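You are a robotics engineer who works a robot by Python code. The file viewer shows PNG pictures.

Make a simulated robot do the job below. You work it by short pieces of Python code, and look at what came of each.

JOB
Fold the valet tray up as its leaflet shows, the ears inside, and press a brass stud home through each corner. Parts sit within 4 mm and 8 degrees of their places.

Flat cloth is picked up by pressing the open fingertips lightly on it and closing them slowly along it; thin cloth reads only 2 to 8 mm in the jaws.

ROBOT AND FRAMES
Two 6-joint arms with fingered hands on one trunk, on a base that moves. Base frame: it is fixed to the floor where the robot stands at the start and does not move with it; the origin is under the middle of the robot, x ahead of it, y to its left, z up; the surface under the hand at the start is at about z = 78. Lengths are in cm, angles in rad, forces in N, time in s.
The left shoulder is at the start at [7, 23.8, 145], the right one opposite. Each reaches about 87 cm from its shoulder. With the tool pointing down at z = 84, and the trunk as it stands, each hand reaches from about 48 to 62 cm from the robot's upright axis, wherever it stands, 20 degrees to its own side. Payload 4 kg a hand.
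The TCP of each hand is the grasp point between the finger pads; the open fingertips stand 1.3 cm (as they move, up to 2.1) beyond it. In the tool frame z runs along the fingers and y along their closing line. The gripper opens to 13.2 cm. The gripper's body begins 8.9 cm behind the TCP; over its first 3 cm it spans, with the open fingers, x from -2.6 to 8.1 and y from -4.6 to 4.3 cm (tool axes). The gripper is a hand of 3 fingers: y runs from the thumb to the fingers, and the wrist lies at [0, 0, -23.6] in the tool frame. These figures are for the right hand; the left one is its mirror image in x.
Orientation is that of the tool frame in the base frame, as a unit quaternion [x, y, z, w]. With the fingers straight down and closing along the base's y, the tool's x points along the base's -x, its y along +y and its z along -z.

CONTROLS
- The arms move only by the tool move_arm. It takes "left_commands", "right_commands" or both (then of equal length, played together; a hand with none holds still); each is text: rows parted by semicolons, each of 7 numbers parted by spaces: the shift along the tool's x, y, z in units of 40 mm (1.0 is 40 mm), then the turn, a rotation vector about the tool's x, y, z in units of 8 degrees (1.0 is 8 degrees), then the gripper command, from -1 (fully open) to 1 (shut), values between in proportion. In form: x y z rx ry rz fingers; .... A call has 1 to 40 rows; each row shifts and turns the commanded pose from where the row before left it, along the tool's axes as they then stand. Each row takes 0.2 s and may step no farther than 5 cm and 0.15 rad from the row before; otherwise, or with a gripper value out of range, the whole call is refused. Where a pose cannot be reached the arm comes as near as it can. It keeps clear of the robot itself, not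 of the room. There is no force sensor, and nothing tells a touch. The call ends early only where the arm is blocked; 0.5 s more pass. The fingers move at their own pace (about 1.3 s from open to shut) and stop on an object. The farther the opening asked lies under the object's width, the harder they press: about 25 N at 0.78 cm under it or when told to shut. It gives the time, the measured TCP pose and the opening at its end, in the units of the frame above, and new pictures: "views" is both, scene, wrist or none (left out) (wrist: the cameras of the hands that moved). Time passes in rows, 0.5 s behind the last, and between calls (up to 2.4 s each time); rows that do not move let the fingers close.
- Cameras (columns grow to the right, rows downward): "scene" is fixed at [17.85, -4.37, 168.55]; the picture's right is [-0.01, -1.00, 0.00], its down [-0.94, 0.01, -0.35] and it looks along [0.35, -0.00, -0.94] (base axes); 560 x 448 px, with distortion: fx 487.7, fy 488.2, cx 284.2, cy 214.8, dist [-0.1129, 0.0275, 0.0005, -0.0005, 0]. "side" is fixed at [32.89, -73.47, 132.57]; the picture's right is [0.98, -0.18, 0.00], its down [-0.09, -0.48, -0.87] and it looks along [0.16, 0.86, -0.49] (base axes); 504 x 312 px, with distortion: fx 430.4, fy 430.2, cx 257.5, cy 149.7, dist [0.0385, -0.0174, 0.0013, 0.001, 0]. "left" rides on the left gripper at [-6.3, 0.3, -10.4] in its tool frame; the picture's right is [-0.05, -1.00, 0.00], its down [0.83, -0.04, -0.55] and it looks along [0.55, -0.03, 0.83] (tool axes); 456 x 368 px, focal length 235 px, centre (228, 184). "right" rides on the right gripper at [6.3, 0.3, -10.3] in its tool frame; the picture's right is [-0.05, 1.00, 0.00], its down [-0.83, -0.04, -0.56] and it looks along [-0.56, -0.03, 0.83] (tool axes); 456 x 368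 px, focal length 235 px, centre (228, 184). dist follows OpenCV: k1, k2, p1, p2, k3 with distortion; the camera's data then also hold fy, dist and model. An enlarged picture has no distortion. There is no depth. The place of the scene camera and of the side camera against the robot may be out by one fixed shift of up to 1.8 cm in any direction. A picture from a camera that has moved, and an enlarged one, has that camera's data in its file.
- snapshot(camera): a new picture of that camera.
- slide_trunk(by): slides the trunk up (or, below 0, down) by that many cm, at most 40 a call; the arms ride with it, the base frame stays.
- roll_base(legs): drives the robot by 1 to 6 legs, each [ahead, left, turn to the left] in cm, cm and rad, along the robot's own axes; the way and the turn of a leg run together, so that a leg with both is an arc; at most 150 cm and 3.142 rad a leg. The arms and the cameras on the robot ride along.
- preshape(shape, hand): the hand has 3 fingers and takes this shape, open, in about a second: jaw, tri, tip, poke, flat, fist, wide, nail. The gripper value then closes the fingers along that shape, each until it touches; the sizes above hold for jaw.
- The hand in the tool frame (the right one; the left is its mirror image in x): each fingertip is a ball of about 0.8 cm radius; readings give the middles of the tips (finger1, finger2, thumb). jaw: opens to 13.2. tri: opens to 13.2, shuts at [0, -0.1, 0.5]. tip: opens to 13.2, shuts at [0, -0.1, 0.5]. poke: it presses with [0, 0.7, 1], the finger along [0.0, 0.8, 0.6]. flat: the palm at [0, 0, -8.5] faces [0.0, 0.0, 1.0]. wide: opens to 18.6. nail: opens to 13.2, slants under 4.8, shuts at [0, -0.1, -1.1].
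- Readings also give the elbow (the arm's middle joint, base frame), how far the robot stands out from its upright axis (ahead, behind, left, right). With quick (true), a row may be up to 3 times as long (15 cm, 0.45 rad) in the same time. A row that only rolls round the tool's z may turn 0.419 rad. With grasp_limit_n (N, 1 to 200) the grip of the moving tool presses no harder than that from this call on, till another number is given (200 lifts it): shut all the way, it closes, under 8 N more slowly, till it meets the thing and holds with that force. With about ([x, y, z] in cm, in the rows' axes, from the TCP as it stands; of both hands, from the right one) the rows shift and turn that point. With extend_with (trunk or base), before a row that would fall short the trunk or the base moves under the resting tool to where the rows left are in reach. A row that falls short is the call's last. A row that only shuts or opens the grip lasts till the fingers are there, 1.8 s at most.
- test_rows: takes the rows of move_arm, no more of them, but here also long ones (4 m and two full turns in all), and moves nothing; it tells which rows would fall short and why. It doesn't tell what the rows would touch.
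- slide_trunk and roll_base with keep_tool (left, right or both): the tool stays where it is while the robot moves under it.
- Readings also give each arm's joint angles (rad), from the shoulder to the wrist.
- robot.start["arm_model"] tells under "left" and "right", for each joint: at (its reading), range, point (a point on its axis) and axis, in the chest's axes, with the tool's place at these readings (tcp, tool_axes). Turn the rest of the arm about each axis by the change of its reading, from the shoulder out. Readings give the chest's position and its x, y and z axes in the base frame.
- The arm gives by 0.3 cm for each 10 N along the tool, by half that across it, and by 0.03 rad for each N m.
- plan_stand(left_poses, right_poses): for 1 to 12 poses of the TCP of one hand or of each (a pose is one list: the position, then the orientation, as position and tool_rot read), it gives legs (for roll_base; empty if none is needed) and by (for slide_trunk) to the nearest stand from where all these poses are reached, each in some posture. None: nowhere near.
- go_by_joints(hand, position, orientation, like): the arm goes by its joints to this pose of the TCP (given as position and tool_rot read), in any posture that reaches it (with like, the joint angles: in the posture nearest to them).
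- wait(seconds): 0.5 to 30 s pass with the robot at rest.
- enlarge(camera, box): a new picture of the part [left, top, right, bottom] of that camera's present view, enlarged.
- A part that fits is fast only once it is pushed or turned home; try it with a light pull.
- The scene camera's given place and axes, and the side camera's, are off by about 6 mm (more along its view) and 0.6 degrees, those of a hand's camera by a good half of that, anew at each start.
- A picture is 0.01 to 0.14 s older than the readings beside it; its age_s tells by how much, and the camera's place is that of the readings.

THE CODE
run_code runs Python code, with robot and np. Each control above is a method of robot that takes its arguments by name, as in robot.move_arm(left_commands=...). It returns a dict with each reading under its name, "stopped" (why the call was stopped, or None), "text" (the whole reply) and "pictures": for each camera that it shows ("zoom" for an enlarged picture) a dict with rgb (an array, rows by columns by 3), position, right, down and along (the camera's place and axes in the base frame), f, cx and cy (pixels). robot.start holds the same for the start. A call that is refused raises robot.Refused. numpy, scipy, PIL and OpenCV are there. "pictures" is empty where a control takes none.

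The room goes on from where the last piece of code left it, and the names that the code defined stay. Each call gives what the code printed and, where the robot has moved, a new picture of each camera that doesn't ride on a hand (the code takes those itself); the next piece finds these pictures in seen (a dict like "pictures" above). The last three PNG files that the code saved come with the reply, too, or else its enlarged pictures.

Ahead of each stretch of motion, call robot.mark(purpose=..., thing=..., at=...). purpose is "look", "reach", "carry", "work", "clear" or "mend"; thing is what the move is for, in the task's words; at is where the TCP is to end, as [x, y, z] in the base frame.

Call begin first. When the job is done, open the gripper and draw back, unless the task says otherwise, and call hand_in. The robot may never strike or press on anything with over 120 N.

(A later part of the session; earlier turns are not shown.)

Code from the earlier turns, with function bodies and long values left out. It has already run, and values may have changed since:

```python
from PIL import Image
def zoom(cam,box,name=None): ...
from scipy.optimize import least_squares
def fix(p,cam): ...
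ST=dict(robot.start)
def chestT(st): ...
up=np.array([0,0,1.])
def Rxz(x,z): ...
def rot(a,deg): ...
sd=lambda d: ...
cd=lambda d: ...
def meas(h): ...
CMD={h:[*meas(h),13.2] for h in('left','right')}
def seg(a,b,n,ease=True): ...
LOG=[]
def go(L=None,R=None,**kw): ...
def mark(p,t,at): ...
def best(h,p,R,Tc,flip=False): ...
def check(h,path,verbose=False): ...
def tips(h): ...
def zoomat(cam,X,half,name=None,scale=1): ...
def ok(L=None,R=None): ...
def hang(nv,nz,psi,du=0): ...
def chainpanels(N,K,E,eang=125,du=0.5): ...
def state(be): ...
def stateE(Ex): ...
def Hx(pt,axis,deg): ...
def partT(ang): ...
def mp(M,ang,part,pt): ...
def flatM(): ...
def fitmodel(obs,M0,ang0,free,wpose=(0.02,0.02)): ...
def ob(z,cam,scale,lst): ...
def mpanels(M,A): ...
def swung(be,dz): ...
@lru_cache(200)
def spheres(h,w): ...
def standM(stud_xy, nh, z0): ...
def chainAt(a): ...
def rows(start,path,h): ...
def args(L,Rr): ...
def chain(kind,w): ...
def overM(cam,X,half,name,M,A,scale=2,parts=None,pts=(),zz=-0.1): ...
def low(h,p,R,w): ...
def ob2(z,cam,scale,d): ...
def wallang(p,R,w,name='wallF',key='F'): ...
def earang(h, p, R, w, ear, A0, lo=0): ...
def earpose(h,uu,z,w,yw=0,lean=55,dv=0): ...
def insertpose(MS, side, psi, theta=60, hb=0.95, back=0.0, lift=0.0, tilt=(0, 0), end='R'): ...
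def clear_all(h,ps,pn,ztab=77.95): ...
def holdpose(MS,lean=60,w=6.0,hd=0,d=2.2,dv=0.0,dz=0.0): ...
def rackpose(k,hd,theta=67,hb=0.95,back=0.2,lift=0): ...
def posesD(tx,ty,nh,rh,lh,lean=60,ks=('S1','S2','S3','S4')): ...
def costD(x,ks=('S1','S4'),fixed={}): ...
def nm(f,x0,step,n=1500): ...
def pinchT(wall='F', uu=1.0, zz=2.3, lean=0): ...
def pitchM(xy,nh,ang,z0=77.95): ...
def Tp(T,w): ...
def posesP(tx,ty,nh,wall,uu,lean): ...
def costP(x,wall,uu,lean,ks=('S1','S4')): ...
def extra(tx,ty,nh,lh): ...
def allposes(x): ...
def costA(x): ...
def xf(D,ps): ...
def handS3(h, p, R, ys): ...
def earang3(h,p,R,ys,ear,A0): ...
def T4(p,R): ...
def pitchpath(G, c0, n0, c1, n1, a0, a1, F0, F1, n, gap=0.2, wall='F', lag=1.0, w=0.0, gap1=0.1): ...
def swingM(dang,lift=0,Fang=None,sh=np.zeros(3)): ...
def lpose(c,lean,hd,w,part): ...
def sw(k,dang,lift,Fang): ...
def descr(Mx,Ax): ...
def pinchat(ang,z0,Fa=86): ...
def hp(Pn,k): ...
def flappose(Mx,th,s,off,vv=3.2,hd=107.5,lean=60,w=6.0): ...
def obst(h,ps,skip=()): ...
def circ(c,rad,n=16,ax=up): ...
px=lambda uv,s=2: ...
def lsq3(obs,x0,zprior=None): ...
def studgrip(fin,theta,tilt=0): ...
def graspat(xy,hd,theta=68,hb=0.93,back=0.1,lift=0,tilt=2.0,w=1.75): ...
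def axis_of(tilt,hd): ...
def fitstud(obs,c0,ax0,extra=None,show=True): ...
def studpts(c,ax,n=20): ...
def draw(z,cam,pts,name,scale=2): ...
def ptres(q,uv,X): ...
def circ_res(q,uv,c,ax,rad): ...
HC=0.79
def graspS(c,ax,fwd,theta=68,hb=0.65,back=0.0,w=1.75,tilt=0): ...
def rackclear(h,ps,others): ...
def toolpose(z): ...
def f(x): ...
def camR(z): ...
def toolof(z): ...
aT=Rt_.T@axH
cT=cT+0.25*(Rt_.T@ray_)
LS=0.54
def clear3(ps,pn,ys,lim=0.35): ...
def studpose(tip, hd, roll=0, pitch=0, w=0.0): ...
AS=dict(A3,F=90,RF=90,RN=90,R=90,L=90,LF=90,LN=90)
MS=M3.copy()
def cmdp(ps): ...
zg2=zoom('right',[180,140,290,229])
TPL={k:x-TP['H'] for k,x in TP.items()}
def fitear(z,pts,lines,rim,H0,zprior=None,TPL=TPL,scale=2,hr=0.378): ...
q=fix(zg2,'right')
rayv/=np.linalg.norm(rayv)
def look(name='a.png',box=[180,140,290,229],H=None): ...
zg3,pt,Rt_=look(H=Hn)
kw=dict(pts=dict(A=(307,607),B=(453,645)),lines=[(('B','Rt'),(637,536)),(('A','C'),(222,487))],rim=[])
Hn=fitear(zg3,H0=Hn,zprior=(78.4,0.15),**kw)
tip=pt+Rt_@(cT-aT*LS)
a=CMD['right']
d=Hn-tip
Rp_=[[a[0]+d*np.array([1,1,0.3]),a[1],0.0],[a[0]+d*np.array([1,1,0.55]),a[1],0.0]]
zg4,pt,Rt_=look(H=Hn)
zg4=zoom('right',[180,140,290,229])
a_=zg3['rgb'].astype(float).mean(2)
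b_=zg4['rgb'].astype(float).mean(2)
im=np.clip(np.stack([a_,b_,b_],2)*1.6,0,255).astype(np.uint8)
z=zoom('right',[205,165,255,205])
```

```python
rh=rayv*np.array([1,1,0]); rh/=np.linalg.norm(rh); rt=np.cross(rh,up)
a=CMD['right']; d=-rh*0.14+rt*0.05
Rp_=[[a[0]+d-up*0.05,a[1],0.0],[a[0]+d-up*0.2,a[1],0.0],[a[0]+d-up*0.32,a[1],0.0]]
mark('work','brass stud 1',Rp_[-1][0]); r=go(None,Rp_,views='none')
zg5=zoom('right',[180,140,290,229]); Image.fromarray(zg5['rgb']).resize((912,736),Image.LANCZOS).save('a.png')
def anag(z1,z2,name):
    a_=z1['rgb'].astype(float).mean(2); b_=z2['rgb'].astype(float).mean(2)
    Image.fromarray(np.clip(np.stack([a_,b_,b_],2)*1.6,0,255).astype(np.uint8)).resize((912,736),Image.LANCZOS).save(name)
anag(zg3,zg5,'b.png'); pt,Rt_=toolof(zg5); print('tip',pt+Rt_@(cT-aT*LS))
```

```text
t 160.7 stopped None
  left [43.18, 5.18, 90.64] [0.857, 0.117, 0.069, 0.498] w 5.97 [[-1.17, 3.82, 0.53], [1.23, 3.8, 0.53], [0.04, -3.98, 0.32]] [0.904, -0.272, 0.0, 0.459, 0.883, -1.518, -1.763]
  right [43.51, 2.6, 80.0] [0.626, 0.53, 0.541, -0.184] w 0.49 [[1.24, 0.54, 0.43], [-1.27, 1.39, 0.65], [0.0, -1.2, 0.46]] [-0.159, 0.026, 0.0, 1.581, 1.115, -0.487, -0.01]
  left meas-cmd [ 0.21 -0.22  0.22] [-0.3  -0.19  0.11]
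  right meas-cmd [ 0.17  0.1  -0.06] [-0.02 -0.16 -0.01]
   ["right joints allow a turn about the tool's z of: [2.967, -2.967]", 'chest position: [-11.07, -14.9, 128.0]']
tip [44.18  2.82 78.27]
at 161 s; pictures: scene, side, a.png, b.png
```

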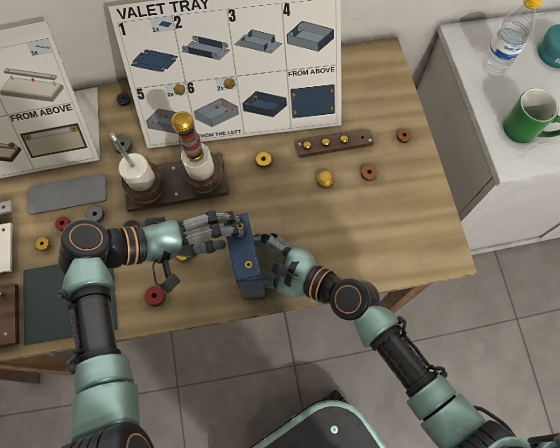

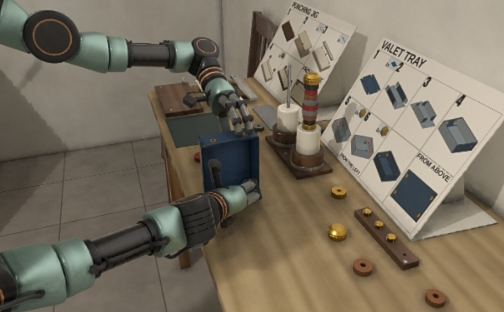

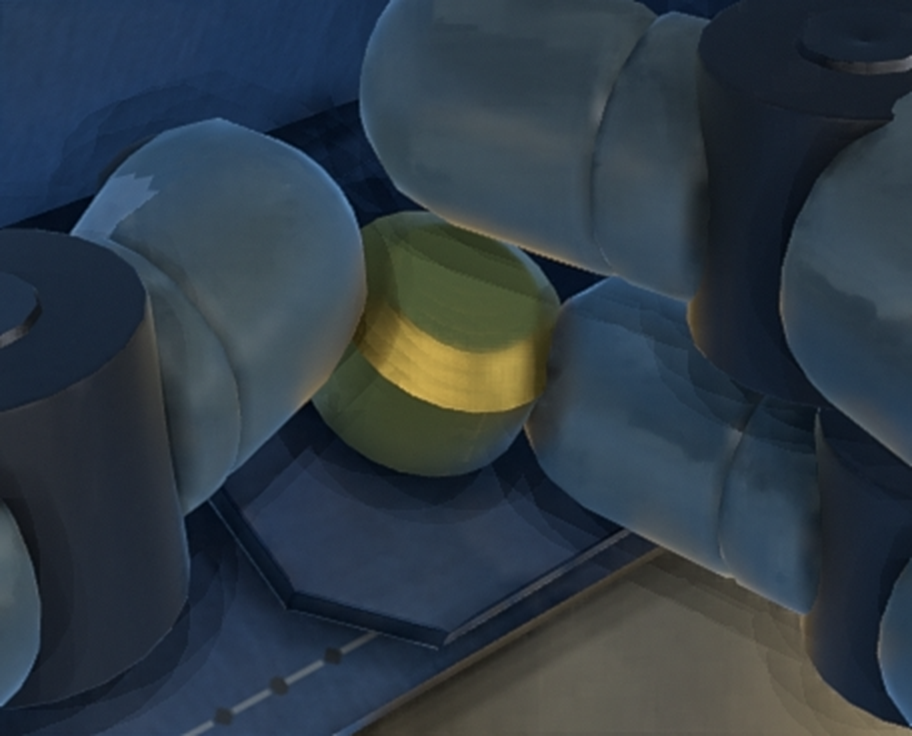

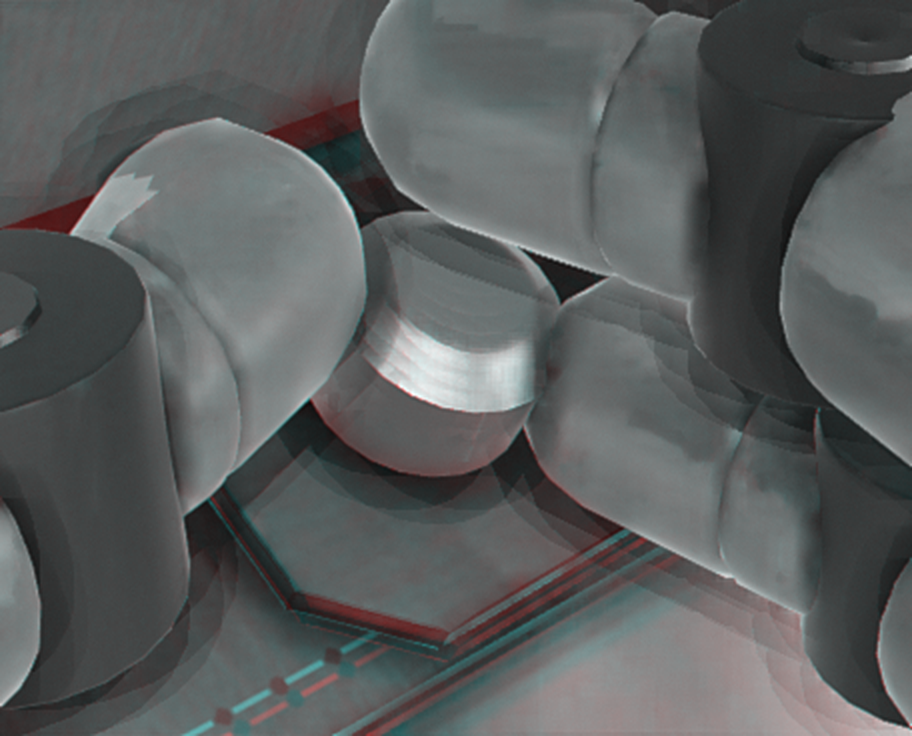

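```python
a=CMD['right']; Rp_=[[a[0]-up*0.13,a[1],0.0],[a[0]-up*0.27,a[1],0.0]]
mark('work','brass stud 1',Rp_[-1][0]); r=go(None,Rp_,views='none')
zg6=zoom('right',[180,140,290,229]); Image.fromarray(zg6['rgb']).resize((912,736),Image.LANCZOS).save('a.png')
anag(zg5,zg6,'b.png'); pt,Rt_=toolof(zg6); print('tip',pt+Rt_@(cT-aT*LS))
```

```text
t 161.5 stopped None
  left [43.15, 5.18, 90.63] [0.856, 0.117, 0.07, 0.498] w 5.95 [[-1.17, 3.82, 0.53], [1.23, 3.8, 0.53], [0.04, -3.98, 0.32]] [0.906, -0.272, 0.0, 0.456, 0.885, -1.518, -1.763]
  right [43.47, 2.62, 79.97] [0.625, 0.53, 0.543, -0.184] w 0.55 [[1.24, 0.54, 0.43], [-1.27, 1.39, 0.65], [0.0, -1.2, 0.46]] [-0.159, 0.024, 0.0, 1.578, 1.126, -0.483, -0.024]
  left meas-cmd [ 0.18 -0.22  0.21] [-0.34 -0.29  0.18]
  right meas-cmd [0.13 0.12 0.18] [ 0.12 -0.36  0.01]
   ["right joints allow a turn about the tool's z of: [2.967, -2.967]", 'chest position: [-11.03, -14.98, 127.96]']
tip [44.04  2.7  78.32]
at 161 s; pictures: scene, side, a.png, b.png
```

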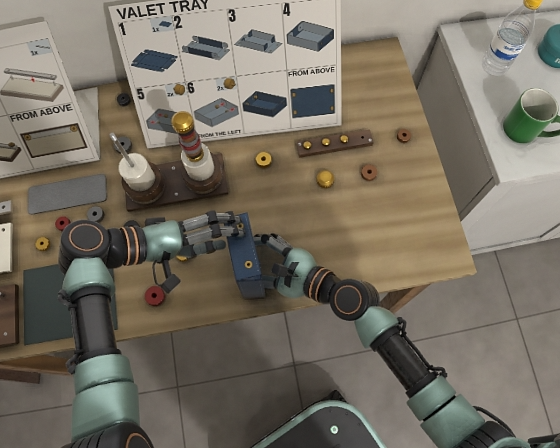

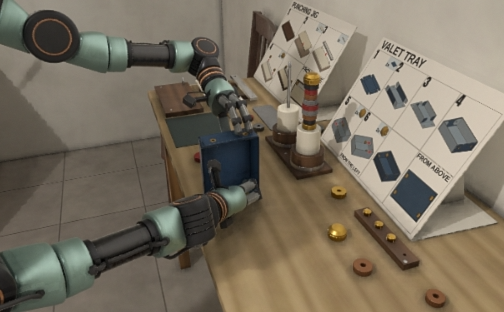

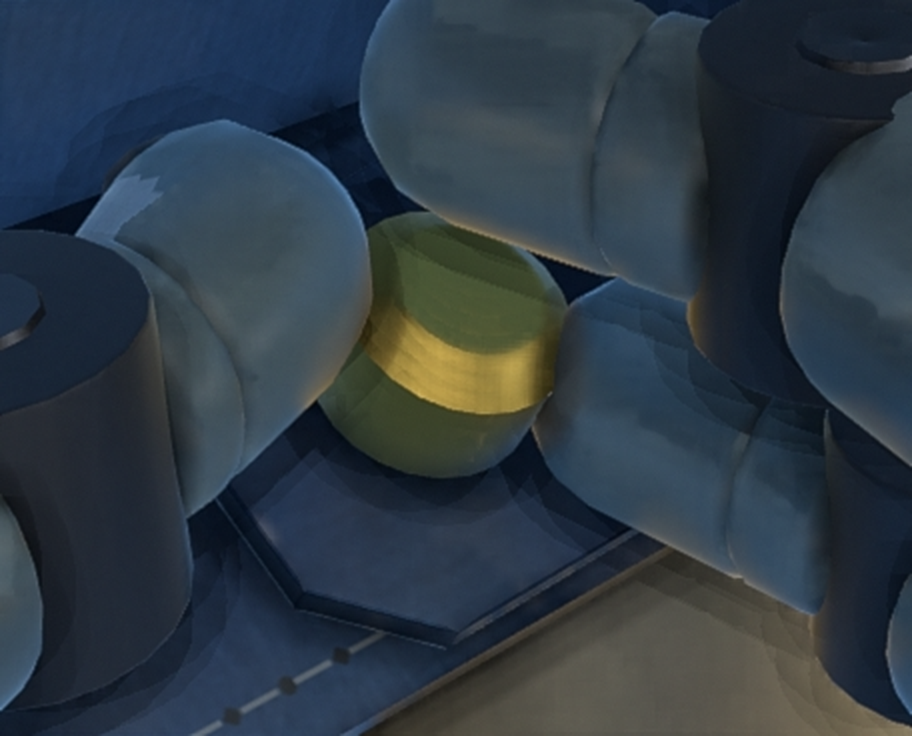

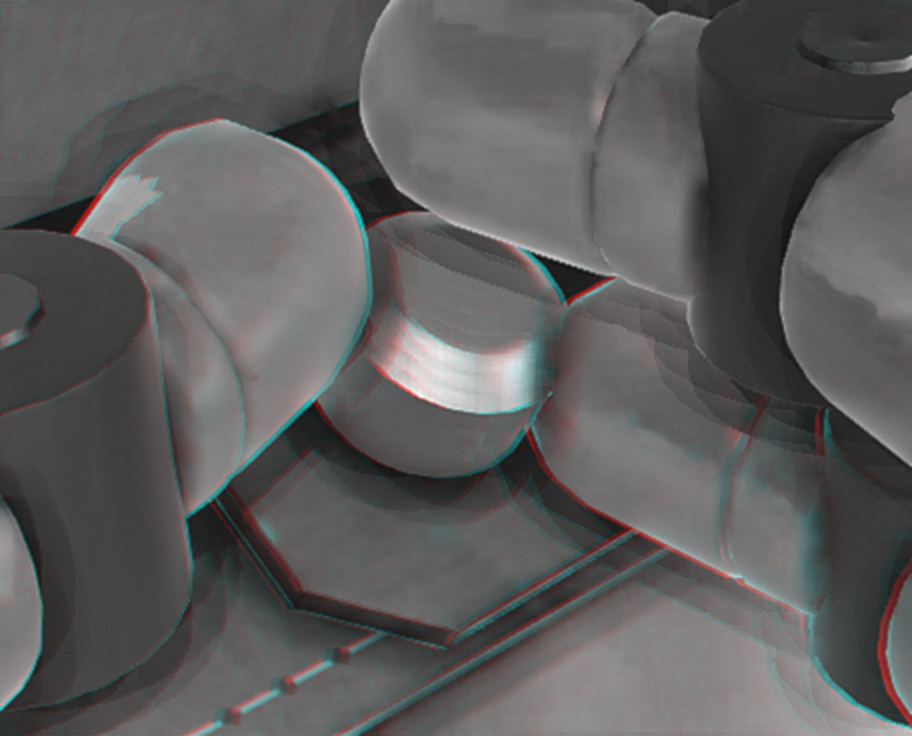

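```python
import inspect
print(ST.keys()); print(CMD); print(MS,AS); print(tips('right'),tips('left'))
```

```text
dict_keys(['stopped', 'text', 'time_s', 'left_position', 'left_tool_rot', 'left_grip_width', 'left_shape', 'left_fingertips', 'left_joint angles', 'left_elbow', 'right_position', 'right_tool_rot', 'right_grip_width', 'right_shape', 'right_fingertips', 'right_joint angles', 'right_elbow', 'trunk travel left (down, up)', 'robot x, y, heading', 'stands out', 'chest position', 'chest axes', 'pictures', 'arm_model', "right joints allow a turn about the tool's z of", "left joints allow a turn about the tool's z of"])
{'left': [array([42.97,  5.4 , 90.42]), array([[ 0.96,  0.13,  0.23],
       [ 0.27, -0.48, -0.83],
       [ 0.  ,  0.87, -0.5 ]]), 6.0], 'right': [array([43.34,  2.5 , 79.79]), array([[-0.15,  0.86,  0.48],
       [ 0.46, -0.37,  0.8 ],
       [ 0.87,  0.34, -0.35]]), 0.0]}
[[ 0.98  0.    0.22 40.08]
 [ 0.22 -0.01 -0.98  4.54]
 [ 0.    1.   -0.01 85.7 ]
 [ 0.    0.    0.    1.  ]] {'F': 90, 'N': np.float64(79.64984822435419), 'LF': 90, 'RF': 90, 'LN': 90, 'RN': 90, 'L': 90, 'R': 90}
[[43.96  3.34 81.09]
 [45.17  2.04 79.12]
 [42.66  3.44 79.4 ]] [[42.65  2.6  93.69]
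 [44.96  3.26 93.68]
 [42.74  6.82 87.01]]
at 161 s; pictures: none, as the robot has not moved
```

```python
Hc=np.array([44.15,2.8,78.8])
s1=robot.snapshot(camera='right')['pictures']['right']; Image.fromarray(s1['rgb']).resize((912,736),Image.LANCZOS).save('a.png')
z=zoomat('side',[41,2,84],70,'b.png',2)
z=zoomat('scene',[42,2,82],70,'c.png',1.6)
```

```text
at 161 s; pictures: a.png, b.png, c.png
```

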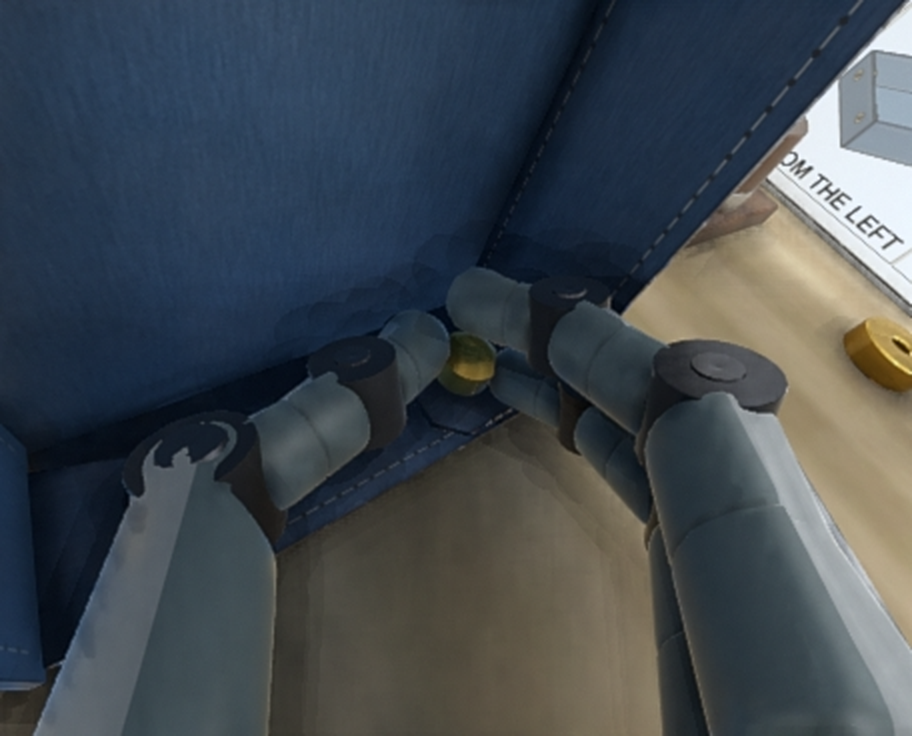

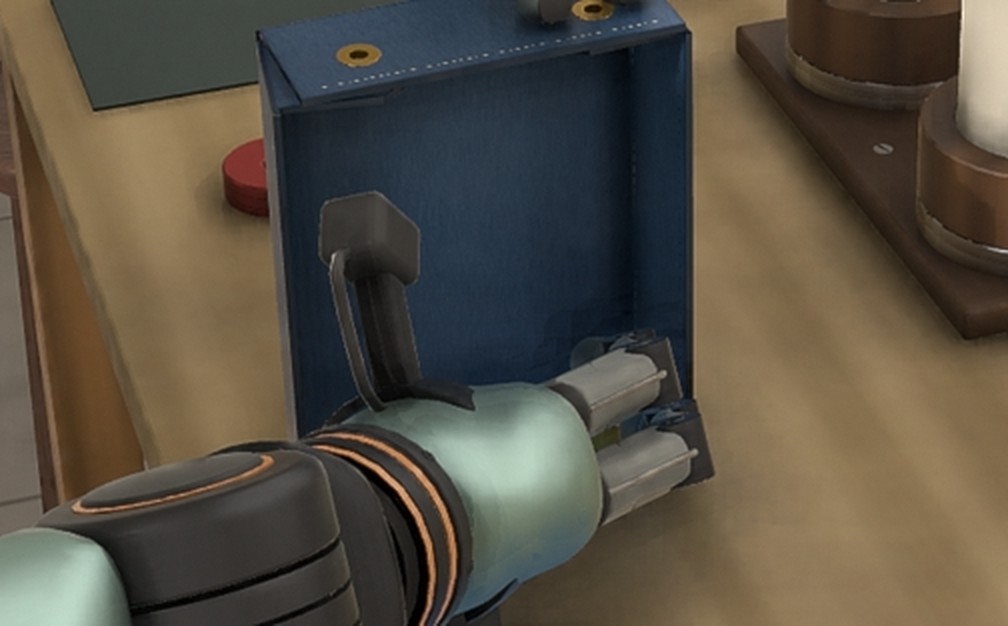

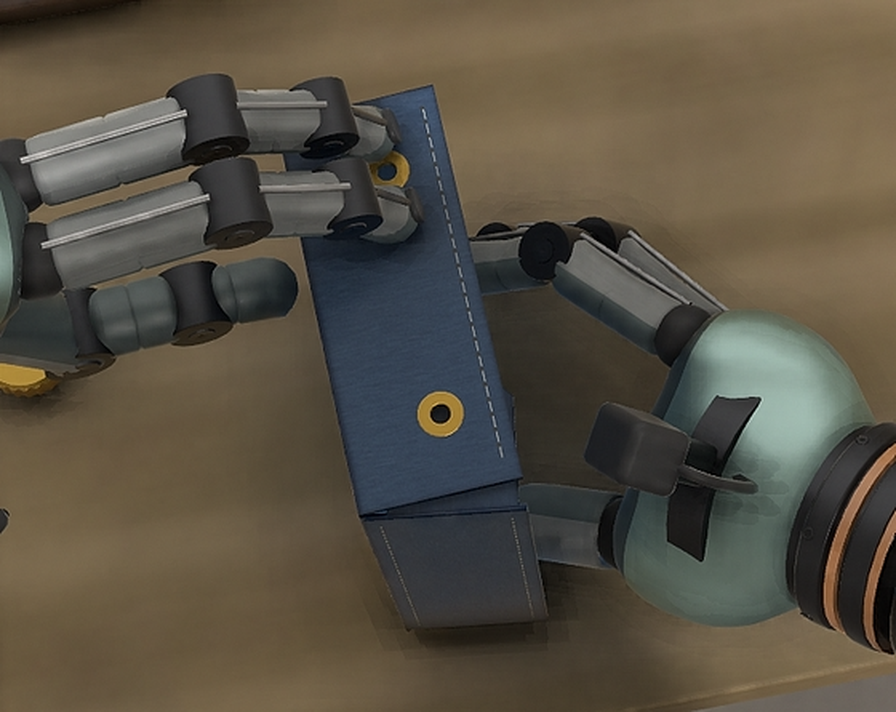

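```python
z0_,pt,Rt_=look('a.png',box=[196,150,272,211]); print(pt+Rt_@cT,Rt_@aT)
Image.fromarray(np.clip(z0_['rgb']*1.8,0,255).astype(np.uint8)).resize((912,736),Image.LANCZOS).save('b.png')
pn=mpanels(MS,dict(AS)); p,R=meas('right')
def ysw(w): return (w/2+0.83,w/2+0.83,-(w/2+0.93))
for w,sh in((1.5,0),(1.5,-0.1),(1.7,-0.15)):
    for dz in(0.15,1.4): print(w,sh,dz,clear3([p+up*dz+R[:,1]*sh,R],pn,ysw(w)))
def presspose(c,hd,theta,roll,w=0.0,part='f2'):
    zt=np.array([sd(theta),0,-cd(theta)]); R=rot(up,hd)@rot(zt,roll)@Rxz(up,zt)
    b=np.array([-1.2,w/2+0.83,0.5]) if part=='f2' else np.array([0,-(w/2+0.93),0.42])
    return [np.array(c)-R@b,R,w]
print(R,presspose([0,0,0],59,69,-21)[1])
Tc=chestT(ST)
for hd in(59,66,73,80):
  for th in(55,62,69):
    for ro in(-21,-10,0):
        ps=presspose([44.15,2.8,80.2],hd,th,ro); print(hd,th,ro,'m %.2f'%best('right',ps[0],ps[1],Tc)[1],clear3(ps,pn,ysw(0),0.5)[:3])
```

```text
[44.04  2.71 78.86] [0.01 0.02 1.  ]
1.5 0 0.15 [(-0.11, 'tnail', 'earRF'), (-0.01, 'f10', 'wallF'), (-0.01, 't0tip', 'earRF'), (0.0, 'f11', 'wallF'), (0.06, 'f20', 'wallF'), (0.08, 'f2nail', 'wallF'), (0.11, 'f2nail', 'earRF'), (0.12, 'tnail', 'endR'), (0.13, 'f20tip', 'wallF'), (0.14, 'f20tip', 'earRF'), (0.19, 'f1nail', 'wallF'), (0.21, 't0', 'earRF'), (0.21, 't0tip', 'endR'), (0.24, 'f10tip', 'wallF'), (0.24, 'tnail', 'base'), (0.27, 't0', 'endR'), (0.32, 't1', 'earRN'), (0.34, 'f2nail', 'endR'), (0.62, 'box', 'table'), (0.74, 't1', 'table'), (0.87, 't2', 'table')]
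1.5 0 1.4 [(-0.01, 'f10', 'wallF'), (-0.0, 'f11', 'wallF'), (0.05, 'f20', 'wallF'), (0.08, 'f2nail', 'wallF'), (0.13, 'f20tip', 'wallF'), (0.19, 'f1nail', 'wallF'), (0.23, 'tnail', 'base'), (0.24, 'f10tip', 'wallF')]
1.5 -0.1 0.15 [(-0.14, 'tnail', 'earRF'), (-0.04, 't0tip', 'earRF'), (0.05, 'f11', 'wallF'), (0.06, 'f10', 'wallF'), (0.07, 'f2nail', 'earRF'), (0.09, 'tnail', 'endR'), (0.11, 'f20tip', 'earRF'), (0.13, 'f20', 'wallF'), (0.16, 'f2nail', 'wallF'), (0.18, 't0tip', 'endR'), (0.18, 'tnail', 'base'), (0.21, 'f20tip', 'wallF'), (0.22, 't0', 'earRF'), (0.24, 't0', 'endR'), (0.27, 'f1nail', 'wallF'), (0.28, 't1', 'earRN'), (0.3, 'f2nail', 'endR'), (0.32, 'f10tip', 'wallF'), (0.33, 't2', 'earRN'), (0.34, 'f20tip', 'endR'), (0.58, 'box', 'table'), (0.71, 't1', 'table'), (0.83, 't2', 'table')]
1.5 -0.1 1.4 [(0.05, 'f11', 'wallF'), (0.06, 'f10', 'wallF'), (0.12, 'f20', 'wallF'), (0.16, 'f2nail', 'wallF'), (0.17, 'tnail', 'base'), (0.21, 'f20tip', 'wallF'), (0.27, 'f1nail', 'wallF'), (0.32, 'f10tip', 'wallF')]
1.7 -0.15 0.15 [(-0.14, 'tnail', 'earRF'), (-0.06, 't0tip', 'earRF'), (0.03, 'tnail', 'endR'), (0.04, 'f10', 'wallF'), (0.05, 'f11', 'wallF'), (0.09, 'f2nail', 'earRF'), (0.1, 'f20', 'wallF'), (0.1, 'tnail', 'base'), (0.12, 'f20tip', 'earRF'), (0.12, 'f2nail', 'wallF'), (0.13, 't0tip', 'endR'), (0.17, 'f20tip', 'wallF'), (0.19, 't0', 'endR'), (0.23, 'f1nail', 'wallF'), (0.24, 't0', 'earRF'), (0.25, 't1', 'earRN'), (0.28, 'f10tip', 'wallF'), (0.29, 't2', 'earRN'), (0.32, 'f2nail', 'endR'), (0.56, 'box', 'table'), (0.67, 't1', 'table'), (0.8, 't2', 'table')]
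1.7 -0.15 1.4 [(0.04, 'f10', 'wallF'), (0.04, 'f11', 'wallF'), (0.09, 'f20', 'wallF'), (0.09, 'tnail', 'base'), (0.12, 'f2nail', 'wallF'), (0.17, 'f20tip', 'wallF'), (0.23, 'f1nail', 'wallF'), (0.28, 'f10tip', 'wallF')]
[[-0.15  0.86  0.48]
 [ 0.46 -0.37  0.81]
 [ 0.87  0.35 -0.34]] [[-0.13  0.87  0.48]
 [ 0.47 -0.37  0.8 ]
 [ 0.87  0.33 -0.36]]
59 55 -21 m 0.40 [(-1.99, 'cam', 'endL'), (-1.74, 'cam', 'earLN'), (-0.11, 'tnail', 'base')]
59 55 -10 m 0.42 [(-1.26, 'cam', 'endL'), (-0.32, 'f11', 'wallF'), (-0.31, 'cam', 'earLN')]
59 55 0 m 0.44 [(-0.53, 'f11', 'wallF'), (-0.38, 'cam', 'endL'), (-0.38, 'f10', 'wallF')]
59 62 -21 m 0.48 [(-1.17, 'cam', 'earLN'), (-0.87, 'cam', 'endL'), (-0.1, 'tnail', 'base')]
59 62 -10 m 0.50 [(-0.54, 'cam', 'earLN'), (-0.23, 'cam', 'endL'), (-0.12, 'tnail', 'base')]
59 62 0 m 0.50 [(-0.29, 'f11', 'wallF'), (-0.16, 'f10', 'wallF'), (-0.08, 'tnail', 'base')]
59 69 -21 m 0.37 [(-0.07, 'tnail', 'base'), (0.23, 't0tip', 'base'), (0.34, 'cam', 'earLN')]
59 69 -10 m 0.37 [(-0.06, 'tnail', 'base'), (0.19, 'f11', 'wallF'), (0.22, 't0tip', 'base')]
59 69 0 m 0.37 [(-0.06, 'f11', 'wallF'), (0.02, 'tnail', 'base'), (0.06, 'f10', 'wallF')]
66 55 -21 m 0.70 [(-1.51, 'cam', 'endL'), (-1.49, 'cam', 'earLN'), (-0.03, 'f11', 'wallF')]
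66 55 -10 m 0.71 [(-0.76, 'cam', 'endL'), (-0.39, 'f11', 'wallF'), (-0.16, 'f10', 'wallF')]
66 55 0 m 0.72 [(-0.65, 'f11', 'wallF'), (-0.44, 'f10', 'wallF'), (-0.1, 'tnail', 'base')]
66 62 -21 m 0.57 [(-0.47, 'cam', 'earLN'), (-0.12, 'cam', 'endL'), (0.05, 'tnail', 'base')]
66 62 -10 m 0.58 [(-0.17, 'f11', 'wallF'), (-0.01, 'tnail', 'base'), (0.05, 'f10', 'wallF')]
66 62 0 m 0.58 [(-0.45, 'f11', 'wallF'), (-0.25, 'f10', 'wallF'), (-0.01, 'tnail', 'base')]
66 69 -21 m 0.47 [(0.08, 'tnail', 'base'), (0.28, 'f21', 'wallF'), (0.36, 'f1nail', 'base')]
66 69 -10 m 0.47 [(0.05, 'f11', 'wallF'), (0.06, 'tnail', 'base'), (0.25, 'f10', 'wallF')]
66 69 0 m 0.47 [(-0.25, 'f11', 'wallF'), (-0.06, 'f10', 'wallF'), (0.1, 'tnail', 'base')]
73 55 -21 m 0.78 [(-0.85, 'cam', 'earLN'), (-0.8, 'cam', 'endL'), (-0.14, 'f21', 'wallF')]
73 55 -10 m 0.78 [(-0.44, 'f11', 'wallF'), (-0.26, 'cam', 'endL'), (-0.15, 'f10', 'wallF')]
73 55 0 m 0.79 [(-0.75, 'f11', 'wallF'), (-0.48, 'f10', 'wallF'), (0.0, 'tnail', 'base')]
73 62 -21 m 0.66 [(-0.06, 'f21', 'wallF'), (0.13, 'f1nail', 'base'), (0.16, 'f11', 'wallF')]
73 62 -10 m 0.67 [(-0.26, 'f11', 'wallF'), (-0.01, 'f21', 'wallF'), (0.01, 'f10', 'wallF')]
73 62 0 m 0.67 [(-0.58, 'f11', 'wallF'), (-0.32, 'f10', 'wallF'), (0.09, 'f21', 'wallF')]
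73 69 -21 m 0.58 [(0.04, 'f21', 'wallF'), (0.26, 'f20', 'wallF'), (0.27, 'tnail', 'base')]
73 69 -10 m 0.58 [(-0.07, 'f11', 'wallF'), (0.07, 'f21', 'wallF'), (0.18, 'f10', 'wallF')]
73 69 0 m 0.58 [(-0.41, 'f11', 'wallF'), (-0.16, 'f10', 'wallF'), (0.14, 'f21', 'wallF')]
80 55 -21 m 0.86 [(-0.32, 'f21', 'wallF'), (-0.14, 'cam', 'endL'), (-0.14, 'f11', 'wallF')]
80 55 -10 m 0.86 [(-0.57, 'f11', 'wallF'), (-0.33, 'f21', 'wallF'), (-0.13, 'f10', 'wallF')]
80 55 0 m 0.87 [(-0.87, 'f11', 'wallF'), (-0.49, 'f10', 'wallF'), (-0.24, 'f21', 'wallF')]
80 62 -21 m 0.76 [(-0.26, 'f21', 'wallF'), (0.06, 'f20', 'wallF'), (0.09, 'f11', 'wallF')]
80 62 -10 m 0.76 [(-0.36, 'f11', 'wallF'), (-0.26, 'f21', 'wallF'), (-0.0, 'f10', 'wallF')]
80 62 0 m 0.77 [(-0.7, 'f11', 'wallF'), (-0.37, 'f10', 'wallF'), (-0.18, 'f21', 'wallF')]
80 69 -21 m 0.70 [(-0.19, 'f21', 'wallF'), (0.1, 'f20', 'wallF'), (0.28, 'f11', 'wallF')]
80 69 -10 m 0.70 [(-0.19, 'f11', 'wallF'), (-0.19, 'f21', 'wallF'), (0.07, 'f20', 'wallF')]
80 69 0 m 0.70 [(-0.56, 'f11', 'wallF'), (-0.25, 'f10', 'wallF'), (-0.13, 'f21', 'wallF')]
at 161 s; pictures: a.png, b.png
```

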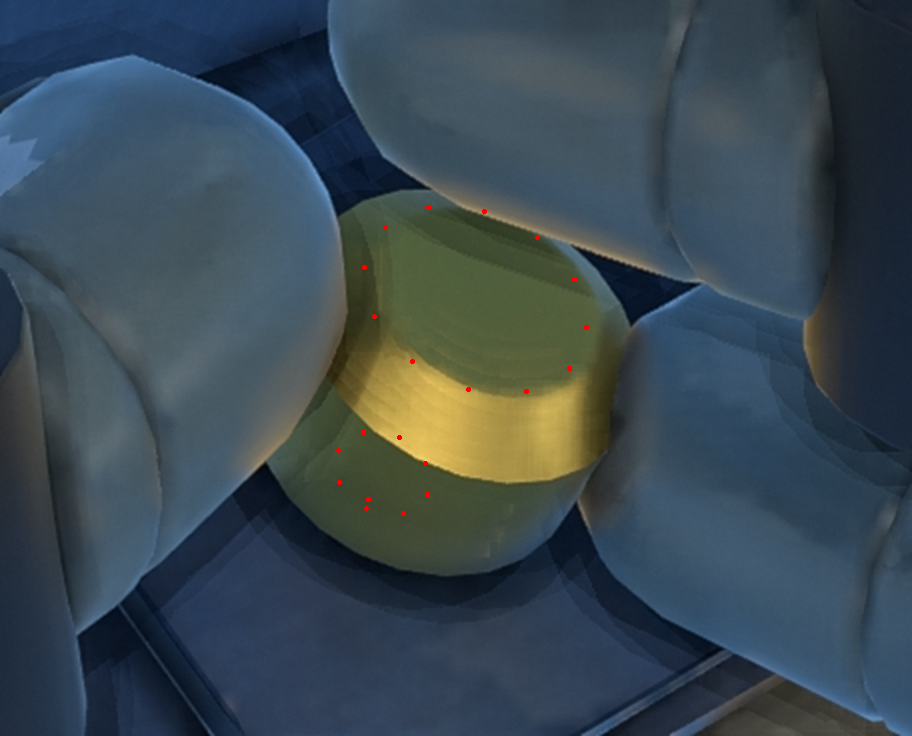

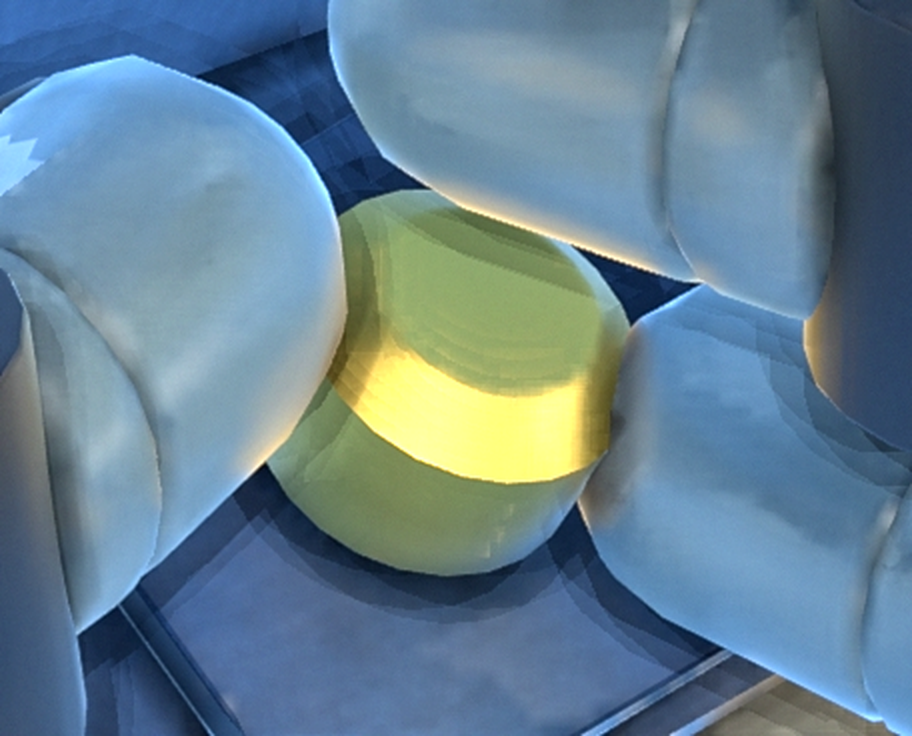

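```python
z1_=zoom('right',[190,150,280,223]); Image.fromarray(np.clip(z1_['rgb']*2.0,0,255).astype(np.uint8)).resize((912,736),Image.LANCZOS).save('a.png'); print(TPL,toolof(z1_)[0],z1_['rgb'].shape,z1_['f'])
for i in range(3): print(toolof(zoom('right',[190,150,280,223]))[0])
print(ST['right_position'],ST['right_fingertips'])
print(LOG[-1])
```

```text
{'A': array([-1.29, -1.15,  0.  ]), 'B': array([-0.45, -1.68,  0.  ]), 'C': array([-1.65,  0.4 ,  0.  ]), 'D': array([-1.05,  1.37,  0.  ]), 'Rt': array([ 2.33, -1.04,  0.  ]), 'H': array([0., 0., 0.])} [43.42  2.43 80.15] (368, 456, 3) 1185.9
[43.42  2.43 80.15]
[43.42  2.43 80.15]
[43.42  2.43 80.15]
[43.47, 2.62, 79.97] [[1.24, 0.54, 0.43], [-1.27, 1.39, 0.65], [0.0, -1.2, 0.46]]
time_s: 161.5
left_position: [43.15, 5.18, 90.63]
left_tool_rot: [0.856, 0.117, 0.07, 0.498]
left_grip_width: 5.95
left_shape: wide
left_fingertips: [[-1.17, 3.82, 0.53], [1.23, 3.8, 0.53], [0.04, -3.98, 0.32]]
left_joint angles: [0.906, -0.272, 0.0, 0.456, 0.885, -1.518, -1.763]
left_elbow: [8.51, 15.63, 111.37]
right_position: [43.47, 2.62, 79.97]
right_tool_rot: [0.625, 0.53, 0.543, -0.184]
right_grip_width: 0.55
right_shape: wide
right_fingertips: [[1.24, 0.54, 0.43], [-1.27, 1.39, 0.65], [0.0, -1.2, 0.46]]
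right_joint angles: [-0.159, 0.024, 0.0, 1.578, 1.126, -0.483, -0.024]
right_elbow: [5.99, -33.04, 95.96]
right joints allow a turn about the tool's z of: [2.967, -2.967]
trunk travel left (down, up): [-72.6, 21.4]
robot x, y, heading: [-11.16, -14.69, 0.568]
stands out: [67.3, 26.6, 30.5, 30.7]
chest position: [-11.03, -14.98, 127.96]
chest axes: [[0.8413, 0.5406, -0.001], [-0.5406, 0.8413, 0.0001], [0.0009, 0.0004, 1.0]]
at 161 s; pictures: a.png
```

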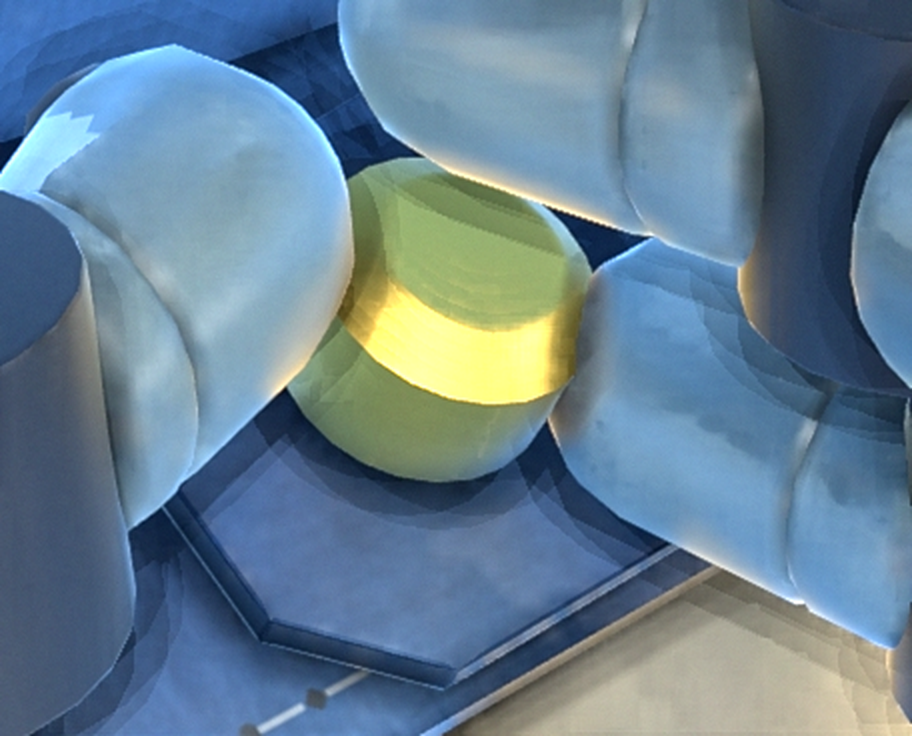

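```python
q=fix(z1_,'right')
for zp in(78.42,78.6):
    H=fitear(z1_,dict(A=(270,621),B=(452,667)),[(('B','Rt'),(655,545)),(('A','C'),(183,487))],[],np.array([44.15,2.8,78.42]),zprior=(zp,5))
    rim=[(292,390),(320,432),(360,464),(400,478),(445,481),(490,470),(525,445),(548,415)]
    for dz in(0,0.1,0.2,0.3,0.4):
        s=least_squares(lambda x:[circ_res(q,px(uv),np.array([x[0],x[1],zp+dz]),up,x[2]) for uv in rim],np.r_[H[:2],0.76],x_scale=0.1)
        print(zp,dz,s.x[:2]-H[:2],'r %.3f'%s.x[2])
print(q['position'],H-q['position'])
```

```text
hole [44.21  2.8  78.42  0.28] res [ 0.01 -0.02  0.01 -0.    0.01 -0.02  0.   -0.  ]
78.42 0 [0.16 0.14] r 0.810
78.42 0.1 [0.1  0.09] r 0.802
78.42 0.2 [0.04 0.04] r 0.794
78.42 0.3 [-0.02 -0.02] r 0.786
78.42 0.4 [-0.08 -0.07] r 0.779
hole [44.12  2.74 78.6   0.35] res [ 0.   -0.03  0.02 -0.    0.01 -0.03  0.   -0.  ]
78.6 0 [0.15 0.11] r 0.796
78.6 0.1 [0.09 0.06] r 0.788
78.6 0.2 [0.03 0.01] r 0.780
78.6 0.3 [-0.03 -0.05] r 0.773
78.6 0.4 [-0.09 -0.1 ] r 0.765
[38.11 -2.61 88.88] [  6.01   5.35 -10.28]
at 161 s; pictures: none, as the robot has not moved
```

```python
a=CMD['right']; R=a[1]
wp=[[a[0]+up*0.22,R,1.5],[a[0]+up*0.6-R[:,1]*0.05,R,1.5],[a[0]+up*1.2-R[:,1]*0.1,R,1.5],[a[0]+up*1.9-R[:,1]*0.12,R,1.5]]
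print(ok(None,wp), clear3(wp[-1],pn,ysw(1.5))[:4])
mark('reach','brass stud',wp[-1][0])
r=go(None,wp,views='none',grasp_limit_n=5)
z2_=zoom('right',[170,150,290,247]); Image.fromarray(np.clip(z2_['rgb']*1.8,0,255).astype(np.uint8)).resize((912,736),Image.LANCZOS).save('a.png'); print(toolof(z2_)[0])
```

```text
True [(0.22, 'f10', 'wallF'), (0.22, 'f11', 'wallF'), (0.25, 'tnail', 'base'), (0.31, 'f20', 'wallF')]
t 162.8 stopped None
  left [43.19, 5.2, 90.64] [0.856, 0.117, 0.07, 0.498] w 5.95 [[-1.17, 3.82, 0.53], [1.23, 3.8, 0.53], [0.04, -3.98, 0.32]] [0.904, -0.272, 0.0, 0.461, 0.883, -1.52, -1.761]
  right [43.46, 2.52, 81.59] [0.627, 0.531, 0.54, -0.184] w 1.46 [[1.14, 1.55, 0.47], [-1.19, 1.63, 0.51], [-0.03, -1.56, 0.43]] [-0.173, 0.028, 0.0, 1.646, 1.031, -0.513, 0.084]
  left meas-cmd [ 0.22 -0.2   0.22] [-0.34 -0.29  0.18]
  right meas-cmd [ 0.23 -0.02 -0.06] [-0.16 -0.04  0.02]
   ["right joints allow a turn about the tool's z of: [2.793, -2.967]", 'chest position: [-11.07, -15.07, 127.9]']
[43.39  2.45 81.72]
at 163 s; pictures: scene, side, a.png
```

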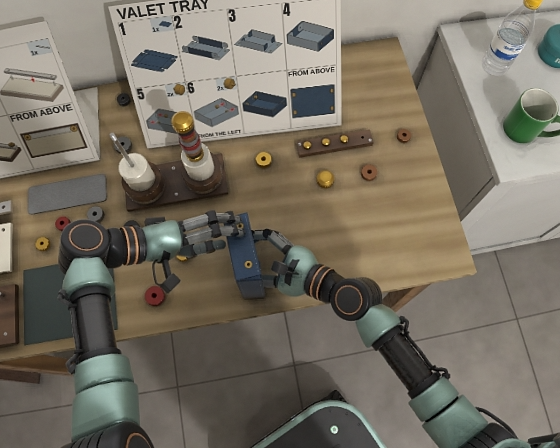

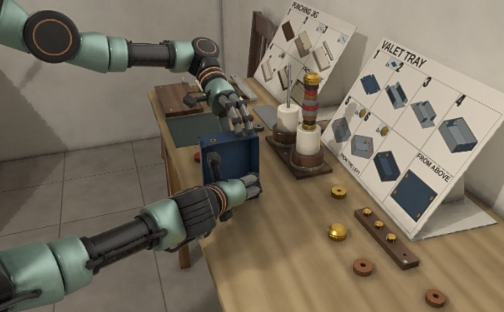

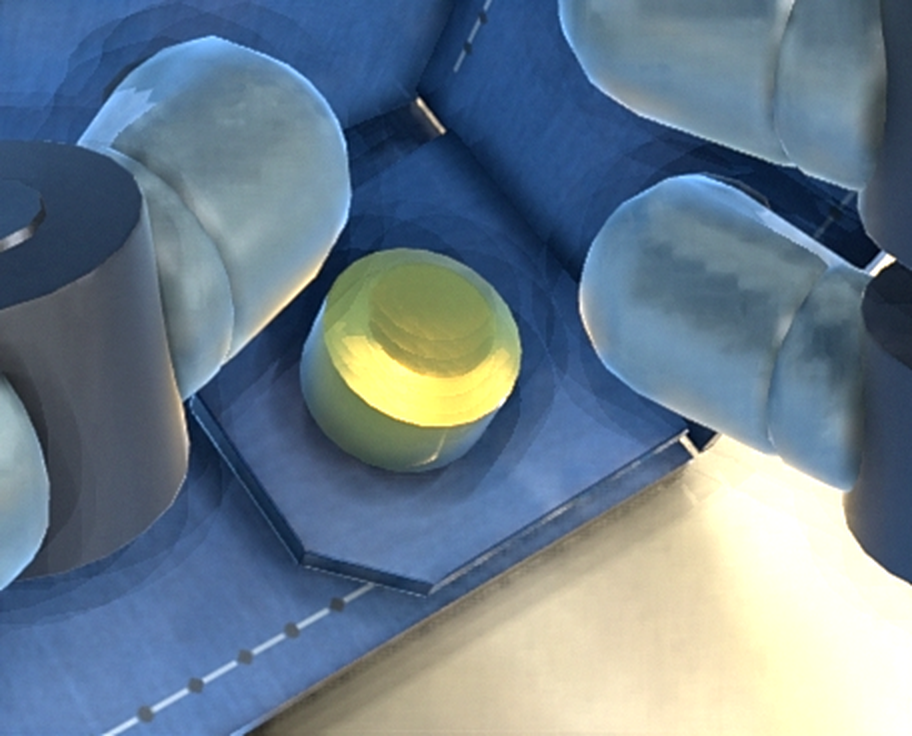

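```python
q=fix(z2_,'right')
H=fitear(z2_,dict(A=(305,553),B=(430,583)),[(('B','Rt'),(640,458)),(('A','C'),(205,412))],[],np.array([44.15,2.8,78.42]),zprior=(78.45,5))
rim=[(302,378),(310,412),(335,445),(370,465),(410,472),(445,463),(468,444)]
ring=[(322,330),(335,370),(365,405),(410,425),(450,426),(490,412),(515,380),(520,345),(505,300),(470,268),(420,248),(370,252),(337,280)]
obsS=[(q,px(uv),0,0.78) for uv in rim]+[(q,px(uv),HC,0.78) for uv in ring]
for dz in(0,0.15,0.3):
    c,ax=fitstud(obsS,H+up*0.2,up.astype(float),extra=lambda c,ax:[(c[2]-H[2]-dz)*5]); print(dz,c-H)
pt,Rt_=toolof(z2_); print(pt-CMD['right'][0])
```

```text
hole [44.2   2.86 78.45  0.38] res [-0.   -0.   -0.    0.02 -0.01  0.01  0.    0.  ]
stud [44.22  2.89 78.45] tilt 3.9 hd -136.2 rms 0.011 max 0.037
0 [0.01 0.03 0.  ]
stud [44.14  2.83 78.6 ] tilt 3.7 hd -132.9 rms 0.008 max 0.021
0.15 [-0.06 -0.03  0.15]
stud [44.06  2.76 78.75] tilt 3.4 hd -127.0 rms 0.008 max 0.021
0.3 [-0.14 -0.1   0.3 ]
[ 0.15 -0.09  0.07]
at 163 s; pictures: none, as the robot has not moved
```

```python
a=CMD['right']; xy=np.array([44.01,2.94])
hov=presspose([*xy,80.95],67,69.5,-19); dn=presspose([*xy,79.62],67,69.5,-19)
path=seg(a,hov,4); 
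for i,w in enumerate((1.0,0.4,0,0)): path[i][2]=w
path+=[presspose([*xy,z],67,69.5,-19) for z in(80.5,80.15,79.85,79.62,79.62)]
off=np.array([0.15,-0.05,0])
for ps in path: print(ps[0],[c for c in clear3([ps[0]+off,ps[1]],pn,ysw(ps[2]),0.3) ][:3])
print(ok(None,path)); check('right',path)
```

```text
[43.17  2.67 81.71] [(0.13, 'f11', 'wallF'), (0.23, 'f10', 'wallF'), (0.3, 'f20', 'wallF')]
[43.05  2.89 81.79] [(0.25, 'f11', 'wallF'), (0.28, 'tnail', 'base')]
[42.93  3.12 81.88] [(0.15, 'tnail', 'base'), (0.28, 'f21', 'wallF')]
[42.86  3.25 81.93] [(0.01, 'tnail', 'base'), (0.2, 'f21', 'wallF')]
[42.86  3.25 81.48] [(0.01, 'tnail', 'base'), (0.2, 'f21', 'wallF')]
[42.86  3.25 81.13] [(0.02, 'tnail', 'base'), (0.2, 'f21', 'wallF')]
[42.86  3.25 80.83] [(0.02, 'tnail', 'base'), (0.2, 'f21', 'wallF')]
[42.86  3.25 80.6 ] [(0.02, 'tnail', 'base'), (0.2, 'f21', 'wallF'), (0.23, 'f2nail', 'earRF')]
[42.86  3.25 80.6 ] [(0.02, 'tnail', 'base'), (0.2, 'f21', 'wallF'), (0.23, 'f2nail', 'earRF')]
True
right min margin 0.39 max step 0.04 [-0.11  0.07  1.55  1.2  -0.62 -0.04]
at 163 s; pictures: scene, side
```

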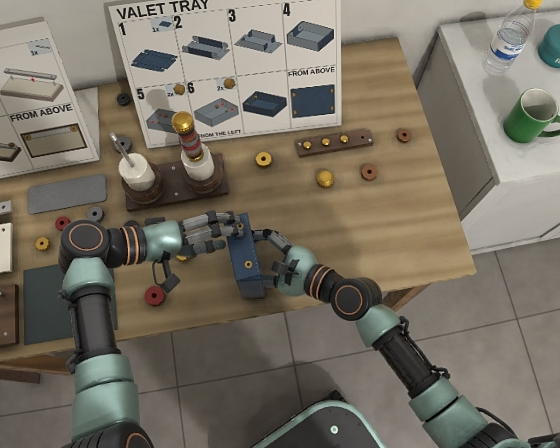

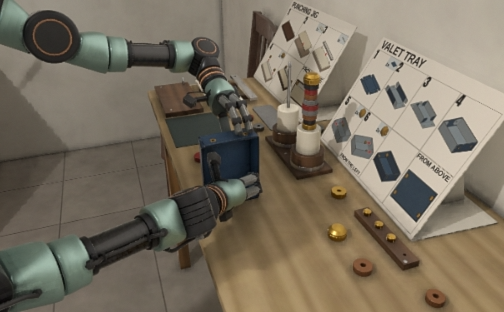

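```python
nS=-MS[:3,2]; xy=np.array([44.01,2.94])-0.1*nS[:2]
pp=lambda z:presspose([*xy,z],70,69.5,-19)
path=seg(a,pp(80.95),4); 
for i,w in enumerate((1.0,0.4,0,0)): path[i][2]=w
path+=[pp(z) for z in(80.5,80.15,79.85,79.62,79.62)]
print(clear3([path[4][0]+off,path[4][1]],pn,ysw(0),0.4))
assert ok(None,path)
mark('work','brass stud',path[-1][0])
r=go(None,path,views='none',grasp_limit_n=200)
z3_=zoom('right',[170,140,290,237]); Image.fromarray(np.clip(z3_['rgb']*1.8,0,255).astype(np.uint8)).resize((912,736),Image.LANCZOS).save('a.png'); print(toolof(z3_)[0]-CMD['right'][0]); print(tips('right'))
```

```text
[(0.13, 'f21', 'wallF'), (0.19, 'tnail', 'base'), (0.3, 'f11', 'wallF'), (0.3, 'f20', 'wallF')]
t 164.7 stopped None
  left [43.13, 5.17, 90.66] [0.857, 0.116, 0.071, 0.497] w 5.96 [[-1.17, 3.82, 0.53], [1.23, 3.8, 0.53], [0.04, -3.98, 0.32]] [0.906, -0.272, 0.0, 0.456, 0.883, -1.517, -1.763]
  right [43.18, 3.27, 81.09] [0.584, 0.573, 0.52, -0.245] w 0.0 [[1.2, 0.31, 0.41], [-1.22, 0.27, 0.39], [0.0, 0.04, 0.08]] [-0.099, 0.103, 0.0, 1.55, 1.26, -0.668, -0.08]
  left meas-cmd [ 0.16 -0.23  0.24] [-0.16 -0.43  0.13]
  right meas-cmd [0.31 0.18 0.49] [ 0.57 -0.44 -0.24]
   ["right joints allow a turn about the tool's z of: [2.967, -2.793]", 'chest position: [-11.19, -15.01, 128.05]']
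[0.17 0.1  0.5 ]
[[43.36  4.06 82.11]
 [43.8   3.05 79.96]
 [43.24  3.33 81.08]]
at 165 s; pictures: scene, side, a.png
```

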